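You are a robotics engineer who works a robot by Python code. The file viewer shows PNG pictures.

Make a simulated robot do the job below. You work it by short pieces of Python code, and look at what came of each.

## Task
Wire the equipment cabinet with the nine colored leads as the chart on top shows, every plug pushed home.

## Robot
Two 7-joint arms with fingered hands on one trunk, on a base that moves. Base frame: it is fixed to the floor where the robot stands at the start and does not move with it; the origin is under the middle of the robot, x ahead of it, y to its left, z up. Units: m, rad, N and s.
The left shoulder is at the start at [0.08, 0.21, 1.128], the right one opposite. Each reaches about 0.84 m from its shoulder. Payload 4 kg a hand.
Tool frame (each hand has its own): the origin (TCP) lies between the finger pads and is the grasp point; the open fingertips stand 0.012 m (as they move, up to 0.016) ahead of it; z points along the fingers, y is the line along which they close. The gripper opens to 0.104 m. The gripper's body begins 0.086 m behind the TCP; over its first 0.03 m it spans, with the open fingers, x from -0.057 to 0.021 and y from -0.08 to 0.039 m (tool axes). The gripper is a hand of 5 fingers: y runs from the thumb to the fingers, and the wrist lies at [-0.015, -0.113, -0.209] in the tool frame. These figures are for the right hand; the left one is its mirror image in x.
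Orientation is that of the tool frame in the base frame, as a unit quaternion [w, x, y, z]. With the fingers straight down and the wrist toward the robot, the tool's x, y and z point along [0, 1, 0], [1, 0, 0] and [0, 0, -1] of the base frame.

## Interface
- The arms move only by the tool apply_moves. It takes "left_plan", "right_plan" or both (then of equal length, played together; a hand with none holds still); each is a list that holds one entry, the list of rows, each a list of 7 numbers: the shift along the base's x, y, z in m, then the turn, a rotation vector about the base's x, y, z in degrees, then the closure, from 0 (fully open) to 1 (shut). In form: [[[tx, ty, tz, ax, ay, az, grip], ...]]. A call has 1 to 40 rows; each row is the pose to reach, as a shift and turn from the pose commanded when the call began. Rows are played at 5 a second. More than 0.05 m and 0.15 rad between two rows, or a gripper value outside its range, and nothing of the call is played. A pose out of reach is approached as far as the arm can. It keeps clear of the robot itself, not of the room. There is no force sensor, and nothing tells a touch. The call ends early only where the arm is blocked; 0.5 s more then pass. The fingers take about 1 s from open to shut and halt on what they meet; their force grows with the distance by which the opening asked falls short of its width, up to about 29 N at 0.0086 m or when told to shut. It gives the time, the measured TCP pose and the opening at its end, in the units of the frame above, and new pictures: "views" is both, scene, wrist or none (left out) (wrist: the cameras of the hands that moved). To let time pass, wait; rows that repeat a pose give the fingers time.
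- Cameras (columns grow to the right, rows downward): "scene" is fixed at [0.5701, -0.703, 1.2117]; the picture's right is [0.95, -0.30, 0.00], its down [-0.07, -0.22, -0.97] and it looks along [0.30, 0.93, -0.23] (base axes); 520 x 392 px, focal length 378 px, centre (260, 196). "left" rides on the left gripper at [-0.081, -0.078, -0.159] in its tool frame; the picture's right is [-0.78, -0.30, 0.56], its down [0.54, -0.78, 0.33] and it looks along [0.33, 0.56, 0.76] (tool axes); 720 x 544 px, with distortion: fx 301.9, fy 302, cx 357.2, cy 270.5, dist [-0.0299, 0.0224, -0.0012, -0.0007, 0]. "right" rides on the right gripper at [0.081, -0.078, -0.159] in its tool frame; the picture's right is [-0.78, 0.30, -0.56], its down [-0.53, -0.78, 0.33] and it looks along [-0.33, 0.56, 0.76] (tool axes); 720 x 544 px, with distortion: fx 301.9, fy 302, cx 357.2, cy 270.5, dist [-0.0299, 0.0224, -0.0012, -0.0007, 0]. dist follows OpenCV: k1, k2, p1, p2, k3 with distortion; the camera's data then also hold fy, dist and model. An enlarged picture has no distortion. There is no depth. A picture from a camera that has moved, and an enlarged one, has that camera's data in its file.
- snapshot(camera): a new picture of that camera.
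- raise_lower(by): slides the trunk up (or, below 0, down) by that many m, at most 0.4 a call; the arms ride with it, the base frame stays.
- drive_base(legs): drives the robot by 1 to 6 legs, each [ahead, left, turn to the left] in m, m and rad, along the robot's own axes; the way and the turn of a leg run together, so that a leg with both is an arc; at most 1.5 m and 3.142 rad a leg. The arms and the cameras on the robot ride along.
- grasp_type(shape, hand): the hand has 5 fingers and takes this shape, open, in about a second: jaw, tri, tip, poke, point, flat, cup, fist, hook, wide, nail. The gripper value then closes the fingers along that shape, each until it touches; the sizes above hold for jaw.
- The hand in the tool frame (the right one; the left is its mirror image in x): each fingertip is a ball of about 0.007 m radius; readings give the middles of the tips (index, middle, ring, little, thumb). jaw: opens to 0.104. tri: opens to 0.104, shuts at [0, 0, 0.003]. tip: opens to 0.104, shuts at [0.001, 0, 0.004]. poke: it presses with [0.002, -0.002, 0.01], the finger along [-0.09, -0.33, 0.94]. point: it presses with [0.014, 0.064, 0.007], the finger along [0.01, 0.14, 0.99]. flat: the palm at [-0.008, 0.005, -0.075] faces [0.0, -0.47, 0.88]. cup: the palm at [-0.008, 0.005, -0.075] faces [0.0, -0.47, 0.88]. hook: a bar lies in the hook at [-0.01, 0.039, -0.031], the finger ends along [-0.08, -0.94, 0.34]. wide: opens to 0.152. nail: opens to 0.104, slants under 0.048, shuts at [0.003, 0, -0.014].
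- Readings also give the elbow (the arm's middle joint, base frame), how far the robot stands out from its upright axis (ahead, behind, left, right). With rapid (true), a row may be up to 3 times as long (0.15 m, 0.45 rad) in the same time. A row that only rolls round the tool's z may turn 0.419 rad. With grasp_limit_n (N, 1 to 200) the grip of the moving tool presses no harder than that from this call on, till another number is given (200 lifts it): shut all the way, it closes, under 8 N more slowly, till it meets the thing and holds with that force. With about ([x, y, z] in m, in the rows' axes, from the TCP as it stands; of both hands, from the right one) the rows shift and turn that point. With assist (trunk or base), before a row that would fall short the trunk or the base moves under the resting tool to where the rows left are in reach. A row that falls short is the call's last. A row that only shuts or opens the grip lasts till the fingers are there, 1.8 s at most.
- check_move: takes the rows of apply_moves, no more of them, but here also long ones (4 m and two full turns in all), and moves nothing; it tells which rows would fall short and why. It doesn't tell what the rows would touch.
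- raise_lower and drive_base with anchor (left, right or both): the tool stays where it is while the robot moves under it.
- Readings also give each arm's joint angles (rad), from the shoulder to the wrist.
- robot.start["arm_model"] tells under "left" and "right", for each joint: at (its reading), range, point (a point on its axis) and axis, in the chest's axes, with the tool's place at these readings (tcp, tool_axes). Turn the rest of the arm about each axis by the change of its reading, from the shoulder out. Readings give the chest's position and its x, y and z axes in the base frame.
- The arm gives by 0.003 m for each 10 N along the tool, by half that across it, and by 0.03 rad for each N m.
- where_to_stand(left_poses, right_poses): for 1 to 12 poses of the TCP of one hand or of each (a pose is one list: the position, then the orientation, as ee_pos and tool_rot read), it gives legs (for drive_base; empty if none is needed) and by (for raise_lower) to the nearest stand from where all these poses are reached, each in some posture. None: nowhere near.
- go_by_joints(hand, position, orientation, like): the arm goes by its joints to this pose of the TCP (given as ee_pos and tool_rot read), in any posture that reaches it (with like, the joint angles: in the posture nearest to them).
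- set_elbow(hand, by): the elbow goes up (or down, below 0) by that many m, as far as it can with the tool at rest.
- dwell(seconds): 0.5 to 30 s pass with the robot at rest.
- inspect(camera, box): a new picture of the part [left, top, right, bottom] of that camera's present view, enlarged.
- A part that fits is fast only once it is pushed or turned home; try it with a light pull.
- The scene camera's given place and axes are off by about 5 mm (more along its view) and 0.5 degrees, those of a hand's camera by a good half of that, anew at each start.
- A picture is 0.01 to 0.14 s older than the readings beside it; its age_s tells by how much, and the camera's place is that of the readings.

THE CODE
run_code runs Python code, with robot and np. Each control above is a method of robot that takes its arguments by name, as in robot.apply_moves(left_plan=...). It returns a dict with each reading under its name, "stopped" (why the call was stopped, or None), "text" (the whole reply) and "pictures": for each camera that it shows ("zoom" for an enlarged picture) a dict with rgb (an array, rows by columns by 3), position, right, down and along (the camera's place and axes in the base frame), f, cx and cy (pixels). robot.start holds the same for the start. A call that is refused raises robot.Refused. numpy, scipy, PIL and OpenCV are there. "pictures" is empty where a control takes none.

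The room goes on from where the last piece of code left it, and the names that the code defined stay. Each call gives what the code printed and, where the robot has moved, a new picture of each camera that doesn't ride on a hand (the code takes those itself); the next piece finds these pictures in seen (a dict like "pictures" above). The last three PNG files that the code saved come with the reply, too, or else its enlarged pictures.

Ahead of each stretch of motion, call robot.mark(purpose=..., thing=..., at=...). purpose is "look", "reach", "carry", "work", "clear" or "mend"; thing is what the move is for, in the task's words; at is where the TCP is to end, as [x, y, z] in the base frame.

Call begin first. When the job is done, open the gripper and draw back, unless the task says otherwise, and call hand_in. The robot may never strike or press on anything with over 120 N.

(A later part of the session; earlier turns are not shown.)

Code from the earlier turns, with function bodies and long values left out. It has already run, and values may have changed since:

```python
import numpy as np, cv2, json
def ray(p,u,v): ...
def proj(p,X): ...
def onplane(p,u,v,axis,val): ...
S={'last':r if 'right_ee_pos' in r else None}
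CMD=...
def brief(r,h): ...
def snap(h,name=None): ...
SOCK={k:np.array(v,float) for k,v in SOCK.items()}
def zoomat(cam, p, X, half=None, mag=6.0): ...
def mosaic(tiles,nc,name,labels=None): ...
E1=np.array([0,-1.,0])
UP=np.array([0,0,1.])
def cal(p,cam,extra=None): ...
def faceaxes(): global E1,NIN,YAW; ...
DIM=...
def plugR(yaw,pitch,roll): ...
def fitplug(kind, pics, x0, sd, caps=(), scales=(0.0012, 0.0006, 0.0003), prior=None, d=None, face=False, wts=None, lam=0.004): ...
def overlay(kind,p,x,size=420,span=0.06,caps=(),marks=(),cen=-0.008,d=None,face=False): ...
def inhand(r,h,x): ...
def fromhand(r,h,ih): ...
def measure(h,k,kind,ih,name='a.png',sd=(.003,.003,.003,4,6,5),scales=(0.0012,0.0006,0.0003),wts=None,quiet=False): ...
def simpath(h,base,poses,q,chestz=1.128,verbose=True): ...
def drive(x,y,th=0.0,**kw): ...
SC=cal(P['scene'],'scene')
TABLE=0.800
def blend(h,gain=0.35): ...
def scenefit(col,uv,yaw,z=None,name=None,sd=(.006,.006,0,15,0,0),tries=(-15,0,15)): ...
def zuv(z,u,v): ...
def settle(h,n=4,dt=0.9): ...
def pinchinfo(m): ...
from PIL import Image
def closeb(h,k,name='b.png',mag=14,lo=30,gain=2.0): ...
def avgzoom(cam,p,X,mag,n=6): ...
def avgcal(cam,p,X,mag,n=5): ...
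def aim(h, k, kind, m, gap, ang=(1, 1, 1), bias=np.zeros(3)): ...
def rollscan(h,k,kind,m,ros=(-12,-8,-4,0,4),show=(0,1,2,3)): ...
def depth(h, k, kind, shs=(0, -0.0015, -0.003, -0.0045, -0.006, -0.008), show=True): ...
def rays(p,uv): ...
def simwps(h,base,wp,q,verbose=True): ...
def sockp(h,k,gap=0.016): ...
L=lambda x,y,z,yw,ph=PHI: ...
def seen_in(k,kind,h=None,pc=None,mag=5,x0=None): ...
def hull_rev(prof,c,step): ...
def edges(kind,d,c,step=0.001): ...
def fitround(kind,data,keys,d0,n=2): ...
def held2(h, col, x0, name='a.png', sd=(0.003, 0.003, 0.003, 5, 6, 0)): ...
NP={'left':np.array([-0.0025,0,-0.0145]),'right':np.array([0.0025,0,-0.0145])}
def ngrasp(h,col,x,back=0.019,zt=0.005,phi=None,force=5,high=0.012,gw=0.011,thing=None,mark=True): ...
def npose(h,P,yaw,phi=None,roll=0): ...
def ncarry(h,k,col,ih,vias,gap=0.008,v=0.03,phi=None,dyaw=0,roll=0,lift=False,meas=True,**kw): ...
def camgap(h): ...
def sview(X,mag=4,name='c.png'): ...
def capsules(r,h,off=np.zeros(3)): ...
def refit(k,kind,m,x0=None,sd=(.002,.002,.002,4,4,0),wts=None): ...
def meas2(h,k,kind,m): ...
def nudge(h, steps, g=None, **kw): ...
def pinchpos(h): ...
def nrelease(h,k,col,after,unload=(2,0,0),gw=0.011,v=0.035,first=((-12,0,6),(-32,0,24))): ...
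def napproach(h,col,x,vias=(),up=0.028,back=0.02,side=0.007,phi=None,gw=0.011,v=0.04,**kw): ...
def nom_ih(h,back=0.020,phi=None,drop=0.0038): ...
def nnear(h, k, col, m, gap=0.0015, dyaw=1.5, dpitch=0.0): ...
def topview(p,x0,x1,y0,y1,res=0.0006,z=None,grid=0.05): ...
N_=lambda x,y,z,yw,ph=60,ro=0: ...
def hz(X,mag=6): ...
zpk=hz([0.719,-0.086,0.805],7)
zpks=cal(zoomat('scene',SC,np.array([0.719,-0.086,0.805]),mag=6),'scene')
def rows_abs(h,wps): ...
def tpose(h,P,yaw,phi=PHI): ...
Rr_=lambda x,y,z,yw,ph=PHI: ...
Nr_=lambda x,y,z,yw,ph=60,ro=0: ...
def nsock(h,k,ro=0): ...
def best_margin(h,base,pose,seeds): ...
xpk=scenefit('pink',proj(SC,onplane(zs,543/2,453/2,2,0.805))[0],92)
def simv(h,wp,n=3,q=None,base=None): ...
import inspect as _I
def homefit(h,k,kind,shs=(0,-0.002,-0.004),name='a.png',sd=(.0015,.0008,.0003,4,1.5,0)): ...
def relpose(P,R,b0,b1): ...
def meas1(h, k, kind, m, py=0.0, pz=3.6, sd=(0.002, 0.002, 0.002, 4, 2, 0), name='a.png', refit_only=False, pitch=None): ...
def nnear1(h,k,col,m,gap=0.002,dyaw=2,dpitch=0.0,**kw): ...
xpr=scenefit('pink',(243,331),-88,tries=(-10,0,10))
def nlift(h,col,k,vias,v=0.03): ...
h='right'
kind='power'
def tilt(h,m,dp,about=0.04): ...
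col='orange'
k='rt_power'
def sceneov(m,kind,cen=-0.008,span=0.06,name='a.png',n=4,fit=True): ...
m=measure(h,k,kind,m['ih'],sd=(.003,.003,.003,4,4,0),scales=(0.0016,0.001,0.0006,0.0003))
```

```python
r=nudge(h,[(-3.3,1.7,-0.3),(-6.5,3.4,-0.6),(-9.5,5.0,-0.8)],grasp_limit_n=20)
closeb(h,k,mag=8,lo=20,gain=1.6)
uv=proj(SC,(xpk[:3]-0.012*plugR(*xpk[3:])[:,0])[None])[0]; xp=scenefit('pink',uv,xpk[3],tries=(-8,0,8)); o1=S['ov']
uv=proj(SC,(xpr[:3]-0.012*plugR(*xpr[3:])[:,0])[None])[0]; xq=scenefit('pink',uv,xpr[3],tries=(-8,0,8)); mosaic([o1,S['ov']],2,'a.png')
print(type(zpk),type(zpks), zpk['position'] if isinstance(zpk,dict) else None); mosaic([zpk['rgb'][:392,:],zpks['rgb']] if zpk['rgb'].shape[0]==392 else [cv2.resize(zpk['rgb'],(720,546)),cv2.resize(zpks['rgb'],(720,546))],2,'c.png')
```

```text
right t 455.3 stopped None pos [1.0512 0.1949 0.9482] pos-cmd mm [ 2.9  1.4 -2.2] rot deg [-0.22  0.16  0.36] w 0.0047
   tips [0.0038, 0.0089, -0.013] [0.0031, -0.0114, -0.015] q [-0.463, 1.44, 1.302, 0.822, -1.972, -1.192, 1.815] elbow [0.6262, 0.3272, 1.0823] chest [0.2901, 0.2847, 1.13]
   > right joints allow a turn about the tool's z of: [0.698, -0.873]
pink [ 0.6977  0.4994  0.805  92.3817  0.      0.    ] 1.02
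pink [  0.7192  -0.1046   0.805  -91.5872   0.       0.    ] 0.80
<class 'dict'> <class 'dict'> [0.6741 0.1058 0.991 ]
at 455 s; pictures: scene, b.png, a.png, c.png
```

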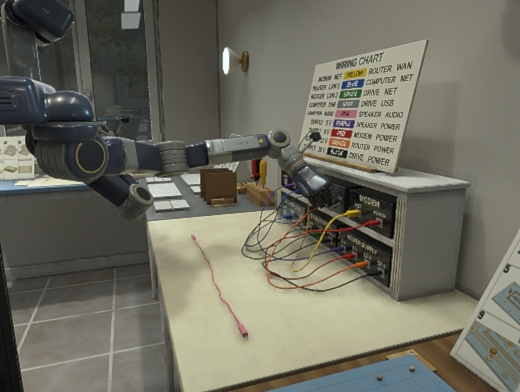

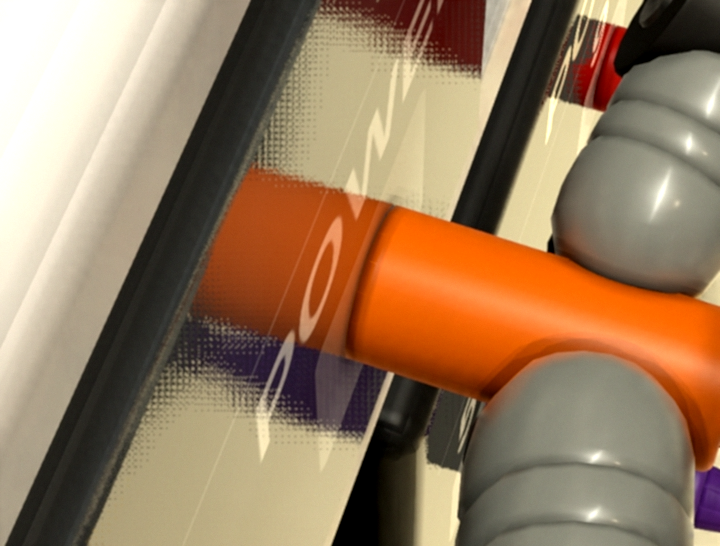

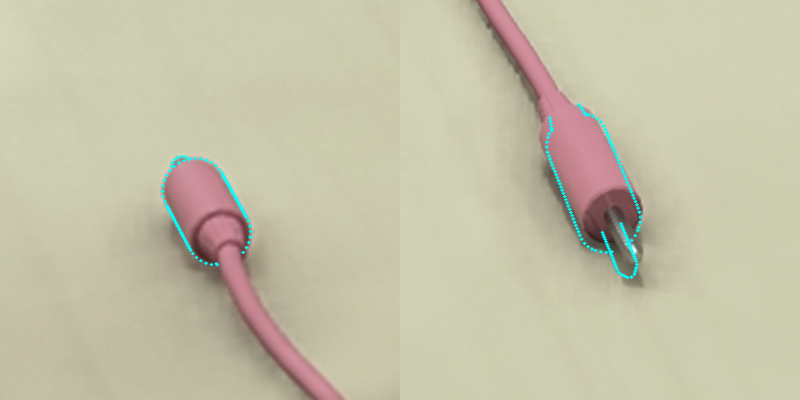

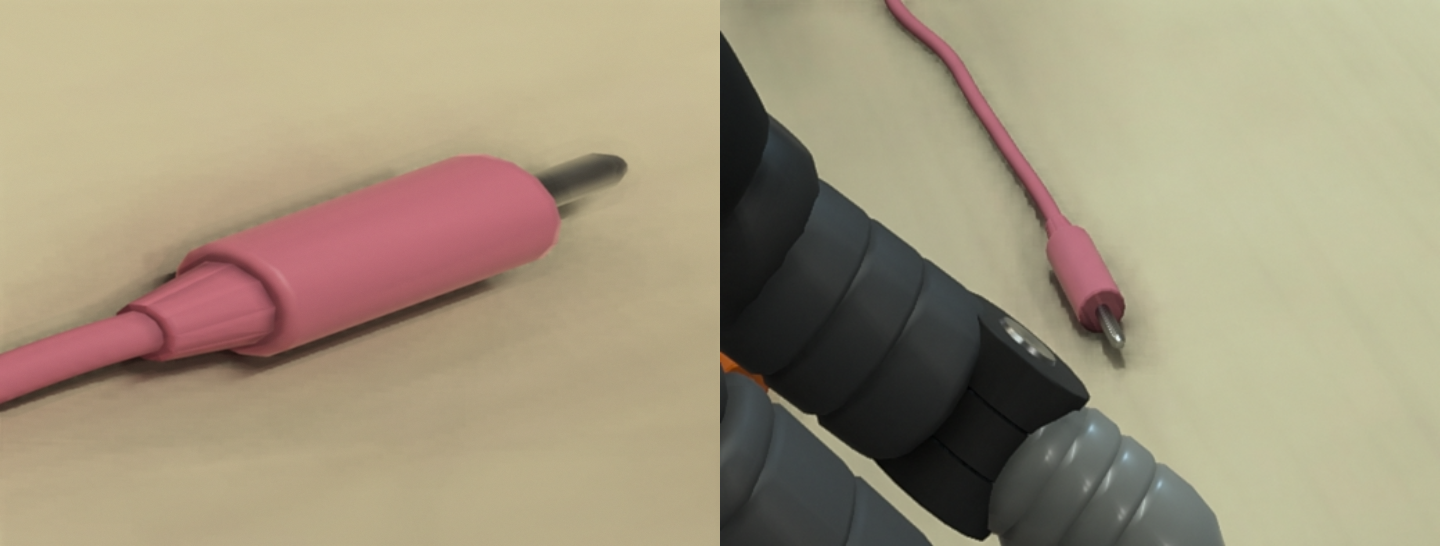

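```python
print([ (k_,v) for k_,v in S['last'].items() if 'stand' in k_ or 'out' in k_][:3])
qr=np.array(S['last']['right_joint angles']); Gp=xp[:3]-0.02*plugR(xp[3],0,0)[:,0]; c=CMD['right']
print('-- to the pick'); q1=simv('right',[(c['p'],c['R']),(c['p']-NIN*0.032+UP*0.024,c['R']),npose('right',(0.92,0.24,1.02),18),npose('right',(0.78,0.38,0.96),62),npose('right',(0.705,0.465,0.875),86),npose('right',Gp,xp[3]),npose('right',(0.70,0.50,0.86),84),npose('right',(0.74,0.47,0.885),55)],n=1)
for b in((0.29,0.52,30),(0.30,0.52,25),(0.34,0.455,20),(0.28,0.55,30)):
    q,W,E=simwps('right',b,[npose('right',(0.78,0.60,0.885),55),npose('right',(0.93,0.59,0.875),12),npose('right',SOCK['pc_audio']-NIN*0.012+UP*0.004,YAW,58)],np.array([-1.3,1.0,1.4,1.9,-1.0,-1.0,0.7])); print(b,W,E)
```

```text
[("right joints allow a turn about the tool's z of", [0.698, -0.873]), ('stands out', [0.716, 0.27, 0.486, 0.366])]
-- to the pick
[1.016 0.192 0.974] err 0.0000 margin 0.68 [-0.52  1.33  1.05  1.03 -1.7  -1.32  1.66] elbow [0.606 0.336 1.047] rel [ 0.32 -0.05]
[0.925 0.242 1.006] err 0.0000 margin 0.71 [-0.87  1.31  1.08  1.52 -1.6  -1.29  1.2 ] elbow [0.517 0.383 1.042] rel [0.25 0.02]
[0.782 0.384 0.946] err 0.0000 margin 0.46 [-1.41  1.    1.18  1.97 -1.05 -1.3   0.67] elbow [0.37  0.354 0.961] rel [0.1  0.04]
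[0.705 0.47  0.861] err 0.0000 margin 0.54 [-1.33  0.38  0.75  1.93 -0.48 -1.4   0.94] elbow [0.404 0.209 0.844] rel [ 0.09 -0.11]
[0.698 0.485 0.791] err 0.0000 margin 0.76 [-1.06  0.18  0.42  1.8  -0.31 -1.2   1.06] elbow [0.424 0.148 0.83 ] rel [ 0.09 -0.18]
[0.701 0.505 0.846] err 0.0000 margin 0.59 [-1.03  0.36  0.29  1.8  -0.49 -1.42  1.2 ] elbow [0.439 0.198 0.841] rel [ 0.12 -0.13]
[0.743 0.474 0.871] err 0.0000 margin 0.43 [-1.2   0.57  0.51  1.66 -0.93 -1.58  1.49] elbow [0.423 0.258 0.866] rel [ 0.12 -0.07]
[0.935 0.591 0.861] err 0.0000 margin 0.70 [-0.81  1.04  1.17  1.28 -1.62 -1.31  1.79] elbow [0.504 0.628 0.969] rel [ 0.24 -0.01]
[1.041 0.563 0.834] err 0.0000 margin 0.66 [-0.34  1.11  0.91  0.7  -1.58 -1.34  2.14] elbow [0.622 0.586 0.984] rel [ 0.32 -0.11]
(0.29, 0.52, 30) 0.5065240504444071 5.057627314084526e-16
[0.935 0.591 0.861] err 0.0000 margin 0.68 [-0.88  1.05  1.14  1.22 -1.62 -1.33  1.84] elbow [0.507 0.613 0.971] rel [ 0.23 -0.  ]
[1.041 0.563 0.834] err 0.0000 margin 0.58 [-0.4   1.14  0.87  0.61 -1.58 -1.37  2.19] elbow [0.627 0.57  0.991] rel [ 0.32 -0.09]
(0.3, 0.52, 25) 0.43983432712850234 2.8607624617244525e-16
[0.935 0.591 0.861] err 0.0000 margin 0.55 [-0.99  1.11  1.06  0.99 -1.68 -1.46  2.05] elbow [0.528 0.544 0.986] rel [0.21 0.02]
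[1.041 0.563 0.834] err 0.0000 margin 0.25 [-0.49  1.25  0.76  0.29 -1.55 -1.49  2.45] elbow [0.662 0.501 1.02 ] rel [ 0.32 -0.07]
(0.34, 0.455, 20) 0.2501772239741351 2.8231519157394174e-16
[0.935 0.591 0.861] err 0.0000 margin 0.75 [-0.78  1.02  1.19  1.34 -1.58 -1.26  1.71] elbow [0.502 0.654 0.966] rel [ 0.24 -0.02]
[1.041 0.563 0.834] err 0.0000 margin 0.71 [-0.31  1.09  0.92  0.76 -1.56 -1.3   2.07] elbow [0.617 0.609 0.979] rel [ 0.32 -0.12]
(0.28, 0.55, 30) 0.5594917161952606 3.7079117482988845e-16
at 455 s; pictures: none, as the robot has not moved
```

```python
vias=[((0.92,0.24,1.02),18),((0.78,0.38,0.96),62),((0.708,0.46,0.885),84)]
r=nrelease(h,k,col,vias,unload=(2.5,0,0),v=0.04,gw=0.010)
x_,ov=seen_in('rt_power','power'); mosaic(ov,1,'a.png')
p=snap('right'); Image.fromarray(p['rgb']).save('b.png'); sview([1.05,0.58,0.93],mag=5)
```

```text
right t 459.2 stopped None pos [0.7067 0.4658 0.8702] pos-cmd mm [-1.8  0.7 -1. ] rot deg [-0.12 -0.01 -0.22] w 0.0222
   tips [0.0028, 0.0186, -0.0137] [0.0012, -0.0191, -0.0149] q [-1.703, 1.365, 1.758, 1.937, -0.855, -0.768, 0.117] elbow [0.2814, 0.3667, 1.0683] chest [0.2847, 0.2859, 1.1263]
   > right joints allow a turn about the tool's z of: [0.175, -4.712]
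rt_power fit 1.12 in -0.1 right -0.0 up 0.5 yaw 0.7 pitch -1.0 roll 0.0
at 459 s; pictures: scene, a.png, b.png, c.png
```

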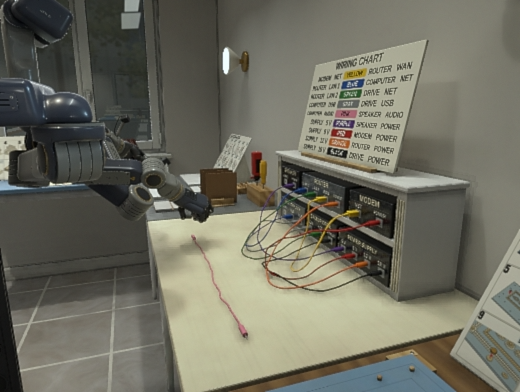

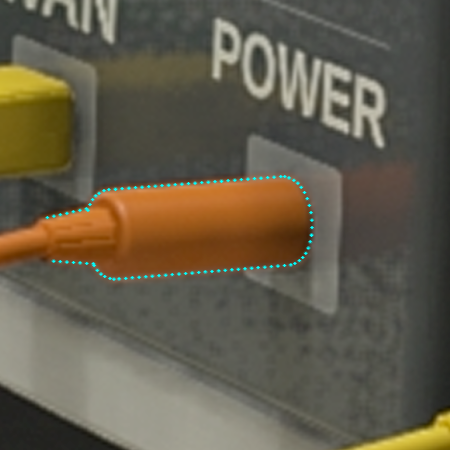

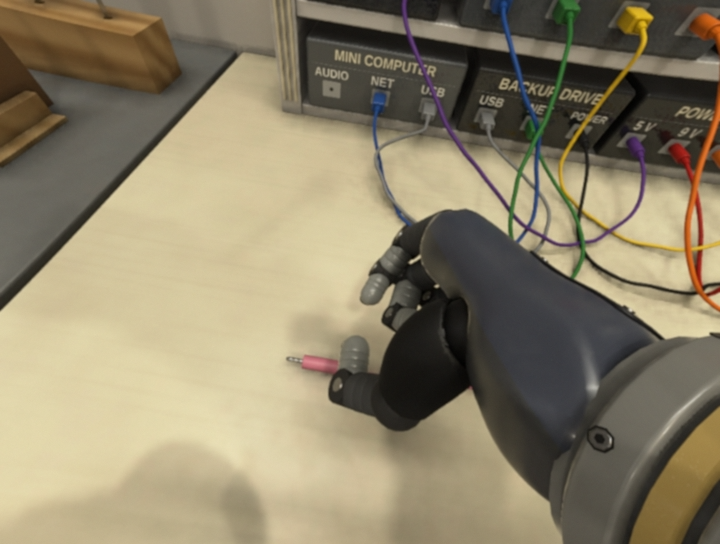

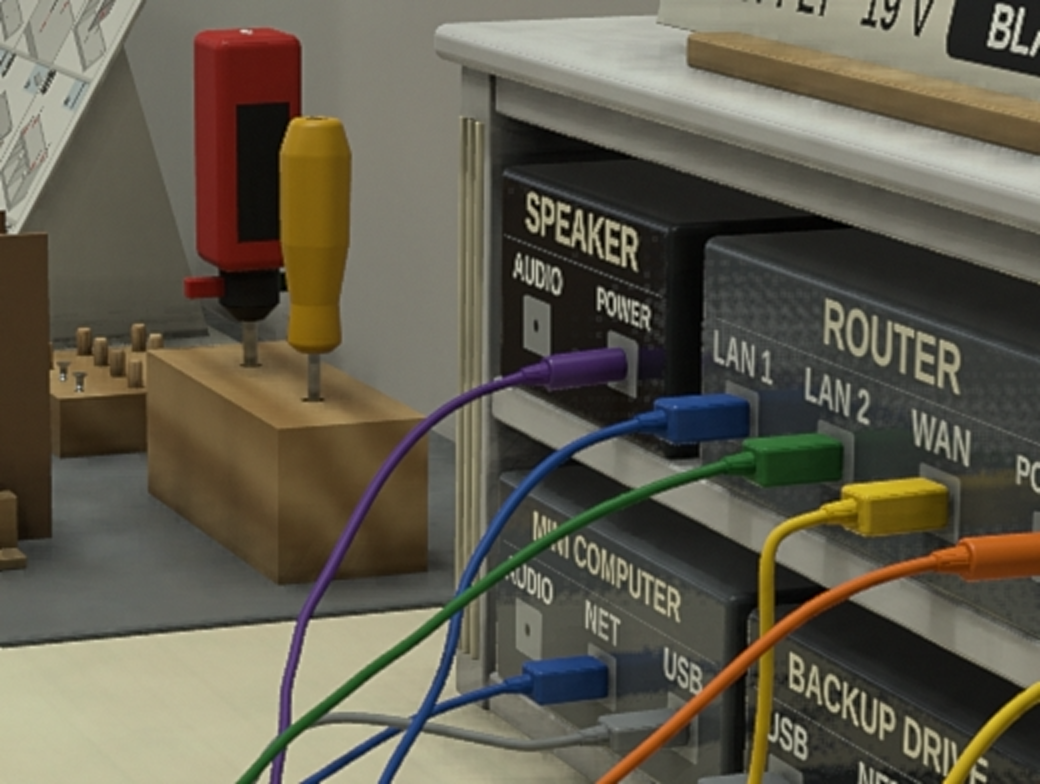

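```python
zc=cal(zoomat('right',cal(p,'right'),np.array([1.045,0.61,0.84]),mag=5),'right'); Image.fromarray(zc['rgb']).save('a.png')
zs_=cal(zoomat('scene',SC,np.array([1.05,0.58,0.93]),mag=5),'scene')
for uv in((283,111),(302,114)):
    X=onplane(cal(p,'right'),*uv,2,TABLE); print(uv,X,'in front of face mm',-(X-SOCK['pc_audio'])@NIN*1e3)
for nm,uv in(('flute L',(464,655)),('flute R',(481,659)),('post foot',(487,735))):
    o,d=ray(zs_,uv[0]/2,uv[1]/2)
    for y in(0.61,0.62,0.63,0.64): X=o+d*(y-o[1])/d[1]; print(nm,y,X,'%.1f'%(-(X-SOCK['pc_audio'])@NIN*1e3))
o,d=ray(zs_,436/2,40/2)
for y in(0.64,0.65,0.66): X=o+d*(y-o[1])/d[1]; print('top corner',y,X,'%.1f'%(-(X-SOCK['pc_audio'])@NIN*1e3))
```

```text
(283, 111) [1.0463 0.6349 0.7995] in front of face mm -1.5709905131487887
(302, 114) [1.0482 0.6067 0.7995] in front of face mm -2.2885358436908616
flute L 0.61 [1.0392 0.61   0.8224] 6.6
flute L 0.62 [1.0428 0.62   0.8194] 2.5
flute L 0.63 [1.0464 0.63   0.8164] -1.5
flute L 0.64 [1.05   0.64   0.8135] -5.5
flute R 0.61 [1.0462 0.61   0.8202] -0.4
flute R 0.62 [1.0498 0.62   0.8172] -4.5
flute R 0.63 [1.0535 0.63   0.8142] -8.6
flute R 0.64 [1.0571 0.64   0.8112] -12.6
post foot 0.61 [1.049  0.61   0.7894] -3.2
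post foot 0.62 [1.0527 0.62   0.7862] -7.3
post foot 0.63 [1.0563 0.63   0.783 ] -11.4
post foot 0.64 [1.06   0.64   0.7798] -15.5
top corner 0.64 [1.0363 0.64   1.0559] 8.2
top corner 0.65 [1.0398 0.65   1.0547] 4.3
top corner 0.66 [1.0433 0.66   1.0535] 0.4
at 459 s; pictures: a.png
```

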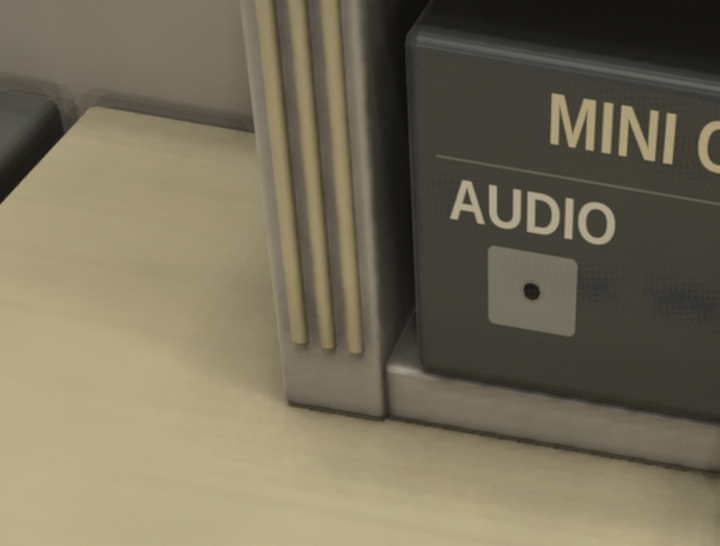

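```python
col='pink'; kind='audio'; k='pc_audio'
x=napproach(h,col,xp); print(x-xp)
```

```text
right t 460.5 stopped None pos [0.6906 0.4857 0.8134] pos-cmd mm [-0.7  1.5 -0.2] rot deg [-0.26  0.25  0.12] w 0.0222
   tips [0.0028, 0.0186, -0.0137] [0.0012, -0.0191, -0.0149] q [-1.726, 1.176, 1.827, 1.852, -0.586, -0.792, -0.007] elbow [0.2803, 0.3489, 1.0174] chest [0.2847, 0.2858, 1.1263]
   > right joints allow a turn about the tool's z of: [0.349, -4.363]
pink lying [ 0.6981  0.4989  0.805  92.3286 -0.9497  0.    ] fit 1.09 moved [ 0.4 -0.5  0. ]
[ 0.0004 -0.0005  0.     -0.0531 -0.9497  0.    ]
at 461 s; pictures: scene, a.png
```

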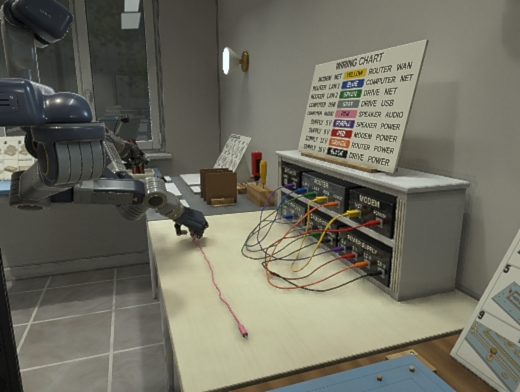

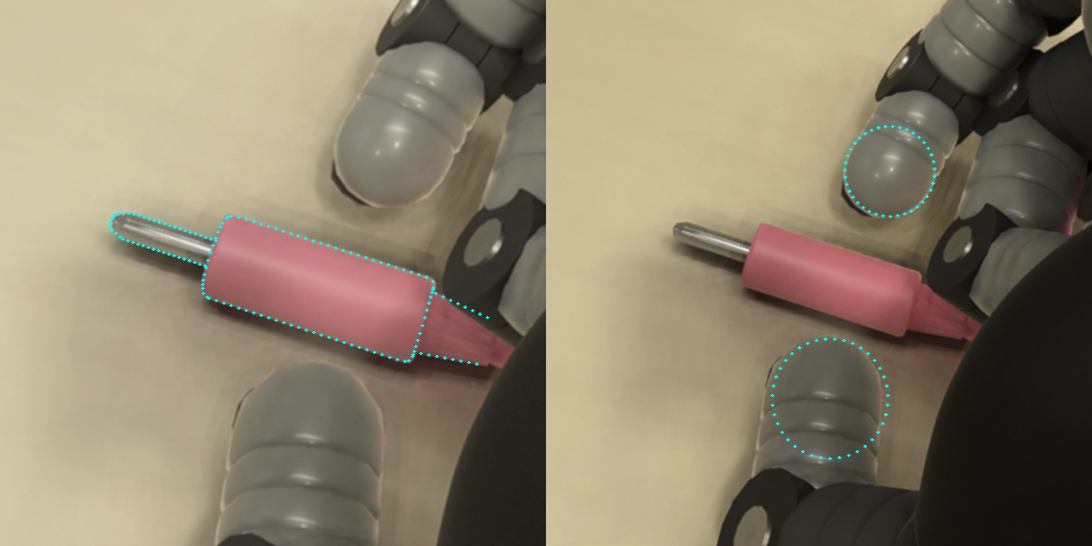

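```python
ly=S['ly']; d2,xs=fitround('audio',[([ly['z']],ly['x'],ly['caps'],(.001,.001,0,2,1,0))],['l','w','W','L','c'],DIM['audio'])
mosaic([overlay('audio',ly['z'],xs[0],size=900,span=0.055,caps=ly['caps'],cen=-0.007,d=d2) if 'd' in _I.signature(overlay).parameters else overlay('audio',ly['z'],xs[0],size=900,span=0.055,caps=ly['caps'],cen=-0.007)],1,'b.png')
blend(h,0.4); r=ngrasp(h,col,x,back=0.021,high=0.011)
p,_=settle(h); z=zoomat(h,cal(p,h),np.array(S['last'][h+'_ee_pos'])+CMD[h]['R']@NP[h],mag=4); Image.fromarray(z['rgb']).save('a.png')
```

```text
{'L': 0.0282, 'W': 0.0112, 'H': 0.0112, 'l': 0.0138, 'w': 0.0035, 'h': 0.0035, 'c': 0.0018, 't': 0.0008, 'e': 0.001}
{'L': 0.0282, 'W': 0.0112, 'H': 0.0112, 'l': 0.0138, 'w': 0.0035, 'h': 0.0035, 'c': 0.0018, 't': 0.0008, 'e': 0.001}
right t 462.7 stopped None pos [0.7013 0.4803 0.7942] pos-cmd mm [ 2.6 -2.7  3.6] rot deg [-0.07 -0.4   0.08] w 0.0124
   tips [0.0034, 0.0112, -0.0141] [0.0019, -0.0135, -0.0156] q [-1.696, 1.114, 1.854, 1.803, -0.504, -0.768, -0.035] elbow [0.2944, 0.3457, 1.0015] chest [0.2859, 0.2849, 1.1284]
   > right joints allow a turn about the tool's z of: [0.349, -4.189]
at 463 s; pictures: scene, b.png, a.png
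```

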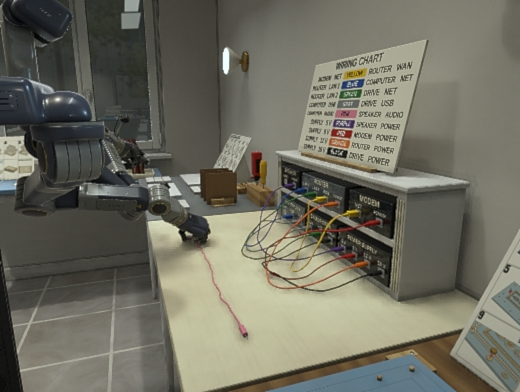

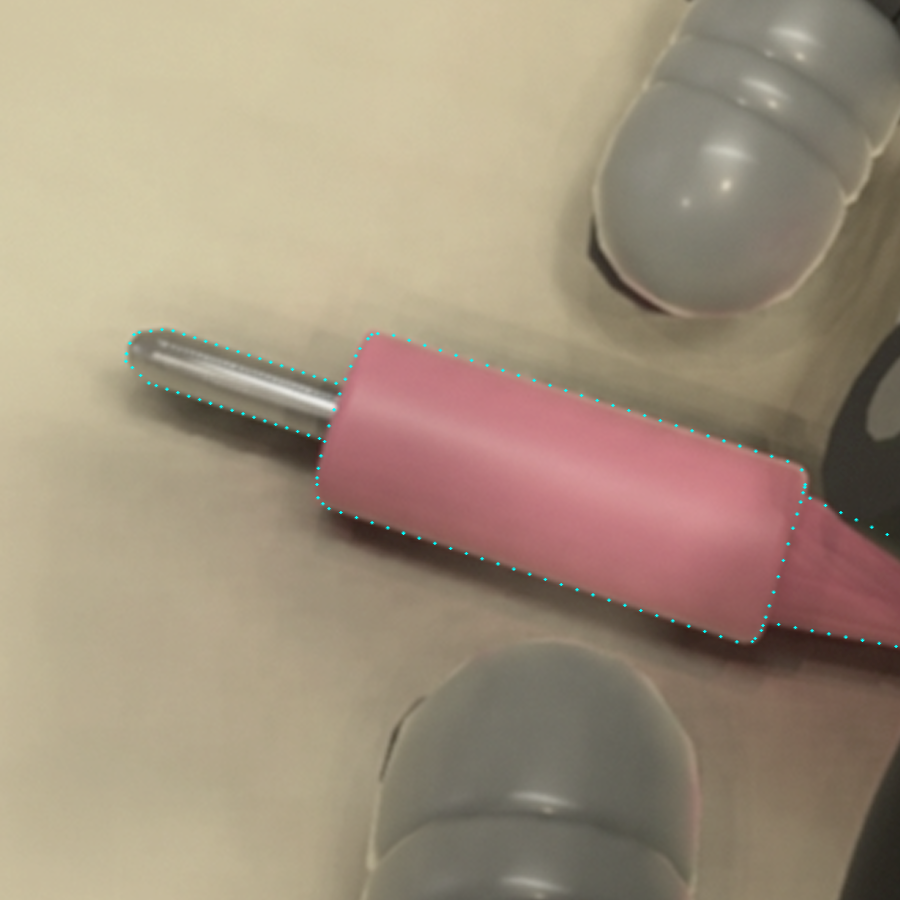

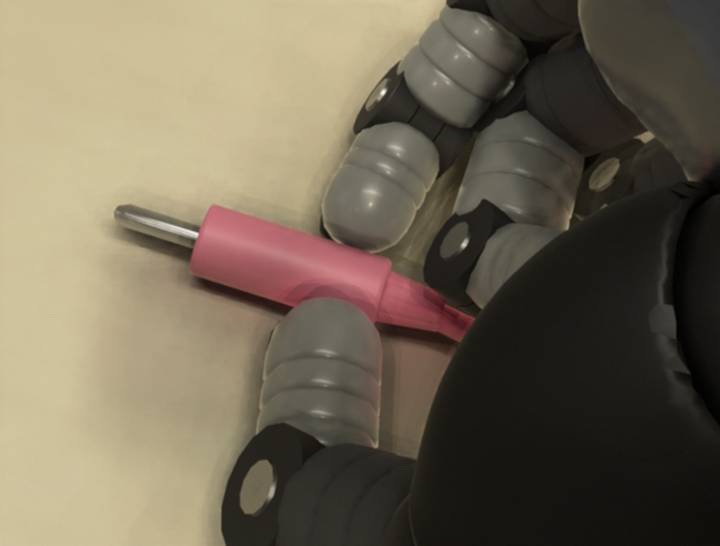

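```python
DIM['audio']=d2; IH=nom_ih(h,0.023); c=CMD[h]
vias=[((0.712,0.505,0.858),82),((0.825,0.565,0.885),42)]
q1=simv(h,[(c['p'],c['R'])]+[npose(h,*v) for v in vias],n=2)
b0=np.array([0.2858,0.2885,17.7]); b1=np.array([0.29,0.52,30])
for t in(0.25,0.5,0.75,1): q1,_,_=simpath(h,tuple(b0+(b1-b0)*t),[npose(h,*vias[-1])],q1)
r=nlift(h,col,k,vias)
p,_=settle(h); z=zoomat(h,cal(p,h),np.array(S['last'][h+'_ee_pos'])+CMD[h]['R']@NP[h],mag=4); Image.fromarray(z['rgb']).save('a.png')
```

```text
[0.706 0.497 0.817] err 0.0000 margin 0.19 [-1.68  1.29  1.88  1.79 -0.72 -0.65  0.05] elbow [0.29  0.368 1.052] rel [0.03 0.07]
[0.713 0.51  0.844] err 0.0000 margin 0.19 [-1.68  1.37  1.82  1.75 -0.99 -0.61  0.31] elbow [0.288 0.373 1.073] rel [0.03 0.08]
[0.771 0.539 0.858] err 0.0000 margin 0.36 [-1.51  1.15  1.42  1.4  -1.47 -0.9   1.24] elbow [0.338 0.369 1.002] rel [0.07 0.06]
[0.829 0.568 0.871] err 0.0000 margin 0.71 [-1.16  1.15  1.    0.87 -1.59 -1.26  1.84] elbow [0.436 0.381 0.997] rel [0.17 0.04]
[0.829 0.568 0.871] err 0.0000 margin 0.66 [-1.21  1.    1.02  1.24 -1.44 -1.27  1.63] elbow [0.417 0.423 0.958] rel [0.15 0.03]
[0.829 0.568 0.871] err 0.0000 margin 0.62 [-1.25  0.88  1.08  1.53 -1.32 -1.28  1.45] elbow [0.407 0.465 0.93 ] rel [0.13 0.01]
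[0.829 0.568 0.871] err 0.0000 margin 0.61 [-1.26  0.77  1.17  1.78 -1.19 -1.29  1.28] elbow [0.403 0.507 0.908] rel [ 0.12 -0.01]
[0.829 0.568 0.871] err 0.0000 margin 0.57 [-1.26  0.69  1.31  1.99 -1.05 -1.29  1.11] elbow [0.404 0.553 0.893] rel [ 0.12 -0.03]
right t 465.7 stopped None pos [0.8326 0.5668 0.8716] pos-cmd mm [ 3.8 -1.6  0.4] rot deg [-0.31 -0.19  0.14] w 0.0047
   tips [0.0049, 0.0077, -0.0133] [0.0035, -0.012, -0.0147] q [-1.215, 1.36, 1.487, 0.86, -2.079, -1.056, 1.904] elbow [0.42, 0.3983, 1.0618] chest [0.2873, 0.2849, 1.1285]
   > right joints allow a turn about the tool's z of: [1.047, -0.873]
at 466 s; pictures: scene, a.png
```

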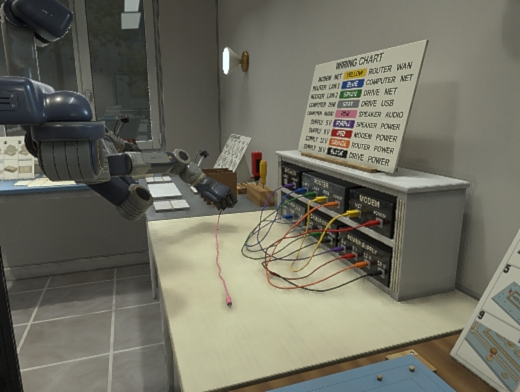

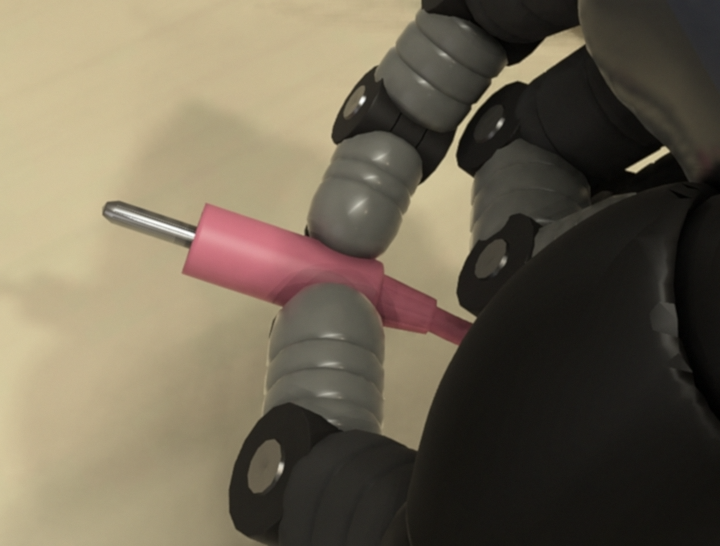

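```python
r=drive(0.288,0.52,np.radians(30),anchor='right'); brief(r,h); print(r['text'][:300])
p,_=settle(h); z=zoomat(h,cal(p,h),np.array(S['last'][h+'_ee_pos'])+CMD[h]['R']@NP[h],mag=4); Image.fromarray(z['rgb']).save('a.png')
c=CMD[h]; simv(h,[(c['p'],c['R']),npose(h,(0.93,0.585,0.872),12),npose(h,SOCK['pc_audio']-NIN*0.045,YAW,59),npose(h,SOCK['pc_audio']-NIN*0.012+UP*0.004,YAW,58)],n=2);
```

```text
base [0.2869, 0.5171, 0.523] None
right t 471.1 stopped None pos [0.8326 0.5656 0.8713] pos-cmd mm [0. 0. 0.] rot deg [0. 0. 0.] w 0.0048
   tips [0.0049, 0.0078, -0.0137] [0.0051, -0.0115, -0.0146] q [-1.22, 1.513, 1.862, 1.977, -1.386, -0.52, 0.75] elbow [0.3895, 0.6638, 1.1167] chest [0.2896, 0.5173, 1.1266]
clock: 471.1
left_ee_pos: [0.4684, 1.1031, 1.0092]
left_tool_rot: [0.421, -0.079, 0.903, 0.037]
left_grip_width: 0.0216
left_shape: nail
left_fingertips: [[-0.003, 0.0183, -0.0148], [0.0079, -0.0036, -0.0476], [0.0249, -0.0067, -0.0549], [0.0361, -0.0087, -0.0623], [-0.0023, -0.0183, -0.0154]]
left_
[0.884 0.576 0.865] err 0.0000 margin 0.78 [-1.09  1.11  1.48  1.66 -1.56 -1.    1.39] elbow [0.428 0.64  0.994] rel [0.18 0.04]
[0.935 0.586 0.858] err 0.0000 margin 0.74 [-0.81  1.06  1.21  1.28 -1.65 -1.27  1.79] elbow [0.502 0.628 0.976] rel [ 0.24 -0.01]
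[0.972 0.574 0.844] err 0.0000 margin 0.70 [-0.64  1.05  1.11  1.09 -1.63 -1.31  1.92] elbow [0.544 0.615 0.971] rel [ 0.27 -0.04]
[1.008 0.562 0.83 ] err 0.0000 margin 0.66 [-0.46  1.07  1.01  0.86 -1.62 -1.35  2.08] elbow [0.589 0.597 0.976] rel [ 0.3  -0.08]
[1.025 0.562 0.832] err 0.0000 margin 0.66 [-0.39  1.09  0.94  0.77 -1.59 -1.35  2.11] elbow [0.606 0.589 0.979] rel [ 0.31 -0.1 ]
[1.041 0.563 0.834] err 0.0000 margin 0.63 [-0.32  1.12  0.88  0.67 -1.57 -1.35  2.15] elbow [0.624 0.581 0.986] rel [ 0.32 -0.11]
at 471 s; pictures: scene, a.png
```

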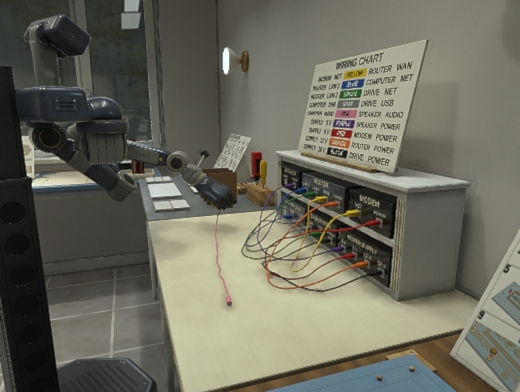

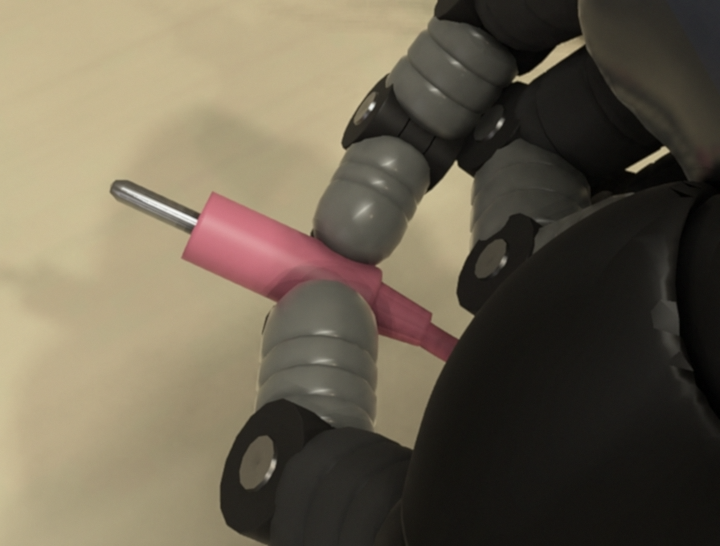

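```python
r=S['last']; x0=fromhand(r,h,IH); zh=cal(zoomat(h,cal(p,h),x0[:3]-0.006*plugR(*x0[3:])[:,0],mag=4),h); zs=cal(zoomat('scene',SC,x0[:3],mag=6),'scene'); caps=capsules(r,h)
best=None
for dy,dp in((-5,5),(-8,3),(-3,8)):
    xx=x0.copy(); R0=plugR(*xx[3:]); P=xx[:3]-0.023*R0[:,0]; xx[3]+=dy; xx[4]+=dp; xx[:3]=P+0.024*plugR(*xx[3:])[:,0]
    o=fitplug(kind,[zh,zs],xx,(.002,.002,.002,4,5,0),caps,scales=(0.0012,0.0006,0.0003)); print(o[0]-x0,o[1])
    if best is None or o[1]>best[1]: best=o
xx=best[0]; pinchinfo(dict(x=xx,caps=caps)); R_=plugR(xx[3],xx[4],0)
for c_ in caps: print('  tip centre in plug axes',(R_.T@(c_[0]-xx[:3])*1e3).round(1))
mosaic([overlay(kind,z_,xx,size=600,span=0.07,caps=caps,cen=-0.007) for z_ in(zh,zs)],2,'a.png'); IH2=inhand(r,h,xx)
```

```text
[ 0.0025  0.0011 -0.0001 -2.4266 10.3469  0.    ] 1.7501929700073373
[ 0.0027  0.0009 -0.0007 -3.1453  8.8253  0.    ] 1.731168797485463
[ 0.0025  0.0012  0.0001 -1.8496 11.382   0.    ] 1.7498280535340756
  pinch in plug axes [-22.1   1.7   8.9]
  tip centre in plug axes [-21.6  -7.9   8.4]
  tip centre in plug axes [-22.5  11.3   9.4]
  tip centre in plug axes [-23.5  33.3   9.5]
at 471 s; pictures: a.png
```

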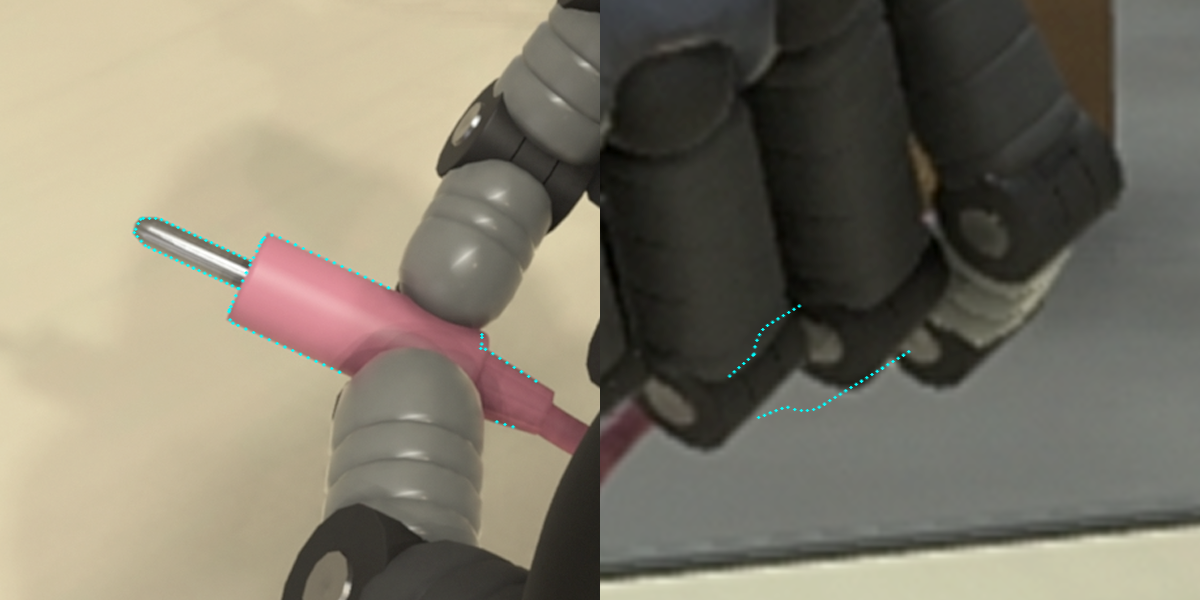

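```python
xx2=xx.copy(); R_=plugR(xx[3],xx[4],0); u=zh['position']-(xx[:3]-0.022*R_[:,0]); u/=np.linalg.norm(u); xx2[:3]+=u*0.0052; pinchinfo(dict(x=xx2,caps=caps)); IH2=inhand(r,h,xx2)
m=ncarry(h,k,col,IH2,[((0.925,0.583,0.87),14)],gap=0.009,phi=60,dyaw=0)
```

```text
pinch in plug axes [-22.6  -0.5   4.2]
right t 474.0 stopped None pos [1.0026 0.5621 0.8265] pos-cmd mm [-2.5  1.3  0.1] rot deg [ 0.2  -0.04  0.31] w 0.0042
   tips [0.0049, 0.0078, -0.0137] [0.0038, -0.0128, -0.0151] q [-0.546, 1.283, 1.529, 0.887, -2.108, -1.131, 2.117] elbow [0.5805, 0.6336, 1.044] chest [0.2882, 0.5168, 1.1279]
   > right joints allow a turn about the tool's z of: [1.047, -1.745]
reg 0.82 shift [-0.8 -1.7  0.5] fit 1.72 tip-socket mm: in -13.3 right -2.0 up 1.6 | shoulder in -26.8 | yaw 0.3 pitch 13.2 roll 0.2 | vs expected [-1.5  1.7  2. ]
  pinch in plug axes [-22.1  -0.6   3.2]
  camera centre 55.2 mm from the face, y 0.636 z 1.001
at 474 s; pictures: scene, a.png
```

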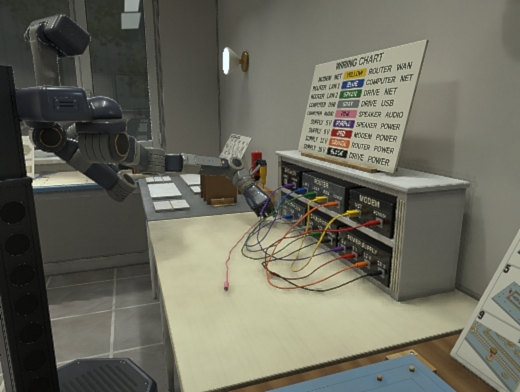

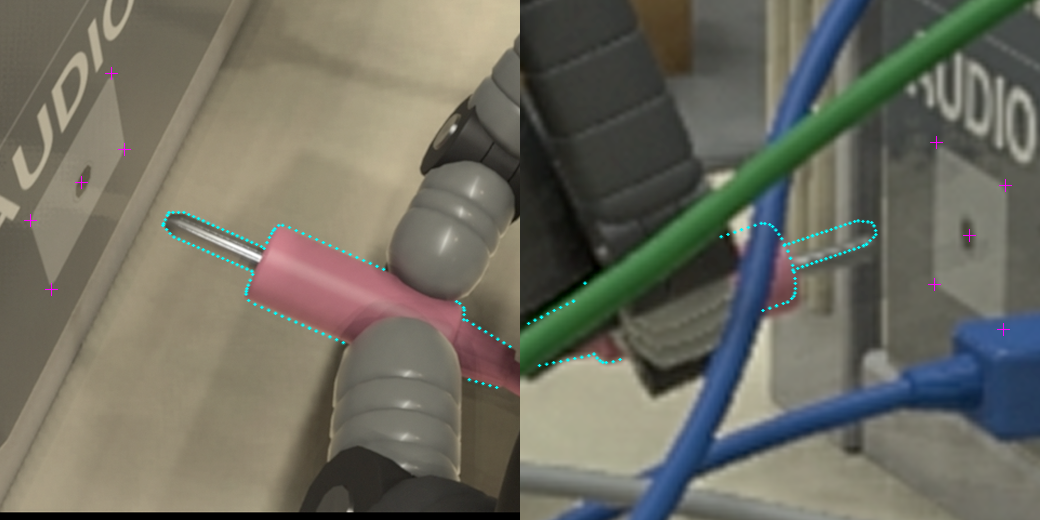

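```python
zs=avgcal('scene',SC,m['x'][:3]-0.002*NIN,6,n=5)
res=[]
for dp in(0,-3,-6):
    mt=tilt(h,m,dp,0.03); xx,sc=fitplug(kind,[m['zh'],zs],mt['x'],(.001,.001,.001,2,3,0),m['caps'],face=True,scales=(0.0005,0.0003)); d=xx[:3]+plugR(*xx[3:])[:,0]*DIM[kind]['l']-SOCK[k]
    print('  fit %.2f tip in %.1f right %.1f up %.1f yaw %.1f pitch %.1f'%(sc,d@NIN*1e3,d@E1*1e3,d[2]*1e3,xx[3]-YAW,xx[4])); res.append((sc,xx))
z2=dict(zs); z2['rgb']=np.clip((zs['rgb'].astype(np.float32)-20)*1.7,0,255).astype(np.uint8)
mosaic([overlay(kind,z2,m['x'],size=1000,span=0.06,cen=-0.003)],1,'a.png')
```

```text
tip in -13.3 right -2.0 up 1.6
  fit 1.72 tip in -13.3 right -2.0 up 1.6 yaw 0.3 pitch 13.2
tip in -12.9 right -1.0 up -0.6
  fit 1.77 tip in -12.9 right -1.0 up -0.4 yaw -1.0 pitch 10.4
tip in -12.6 right 0.1 up -2.9
  fit 1.74 tip in -12.7 right -0.3 up -1.9 yaw -1.8 pitch 8.5
at 474 s; pictures: a.png
```

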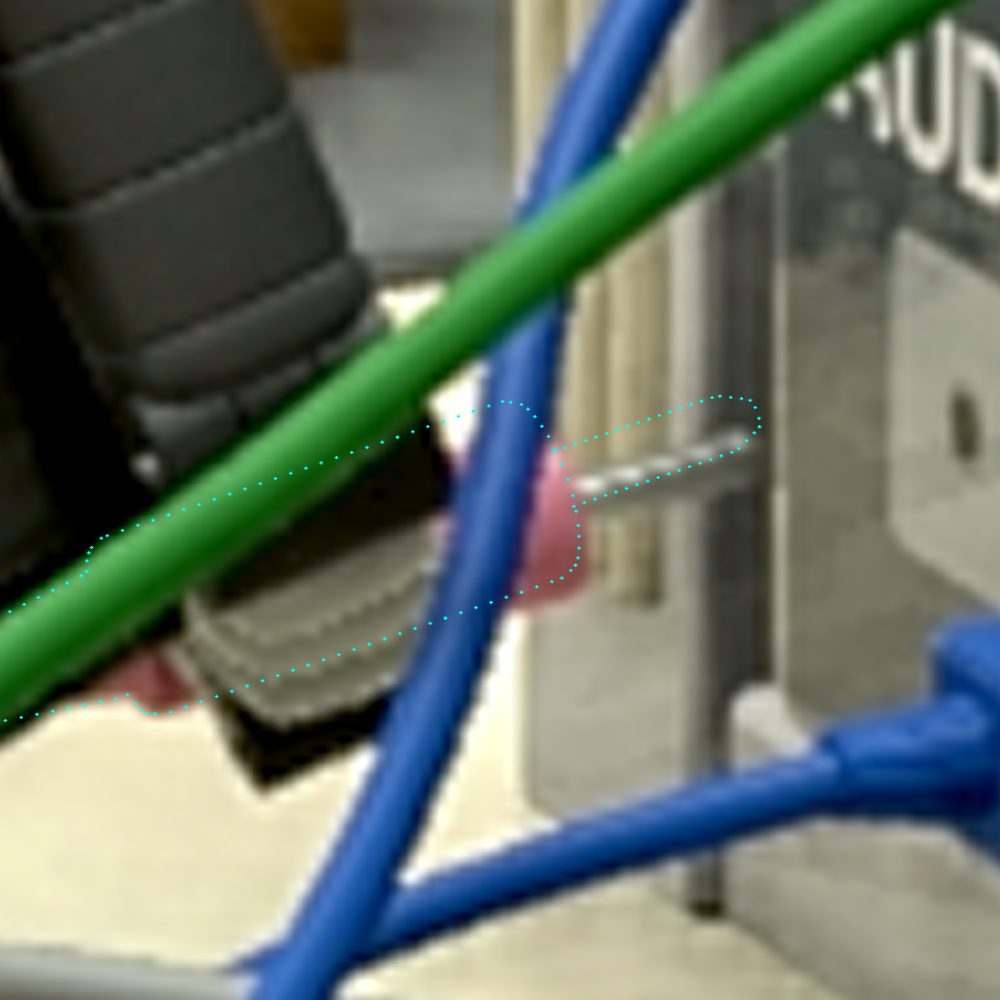

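```python
xx=res[1][1]; x2=xx.copy(); x2[:3]-=S['off']; m=dict(m,x=xx,ih=inhand(S['last'],h,x2))
m=nnear(h,k,col,m,gap=0.002,dpitch=-3.0,dyaw=1.5); x_=sceneov(m,kind,name='c.png',cen=0.0)
```

```text
near dT mm [10.  -0.3  2.2] turn [-0.1  3.  -0.4]
right t 474.9 stopped None pos [1.0133 0.5629 0.8297] pos-cmd mm [-0.9  2.   1.1] rot deg [ 0.06 -0.18  0.16] w 0.0042
   tips [0.0049, 0.0078, -0.0137] [0.0038, -0.0128, -0.0151] q [-0.468, 1.311, 1.515, 0.777, -2.124, -1.201, 2.11] elbow [0.6015, 0.6273, 1.0513] chest [0.2884, 0.5168, 1.1279]
   > right joints allow a turn about the tool's z of: [0.873, -1.571]
reg 0.74 shift [-0.9 -0.  -0.2] fit 1.74 tip-socket mm: in -2.8 right -1.0 up 0.8 | shoulder in -16.4 | yaw -1.5 pitch 7.8 roll -0.0 | vs expected [ 0.2 -0.5 -1.1]
  pinch in plug axes [-22.3   0.1   4.7]
  camera centre 36.4 mm from the face, y 0.638 z 1.005
fit 1.73 tip in -2.7 right -0.9 up 0.7 yaw -1.6 pitch 7.7
at 475 s; pictures: scene, a.png, b.png, c.png
```

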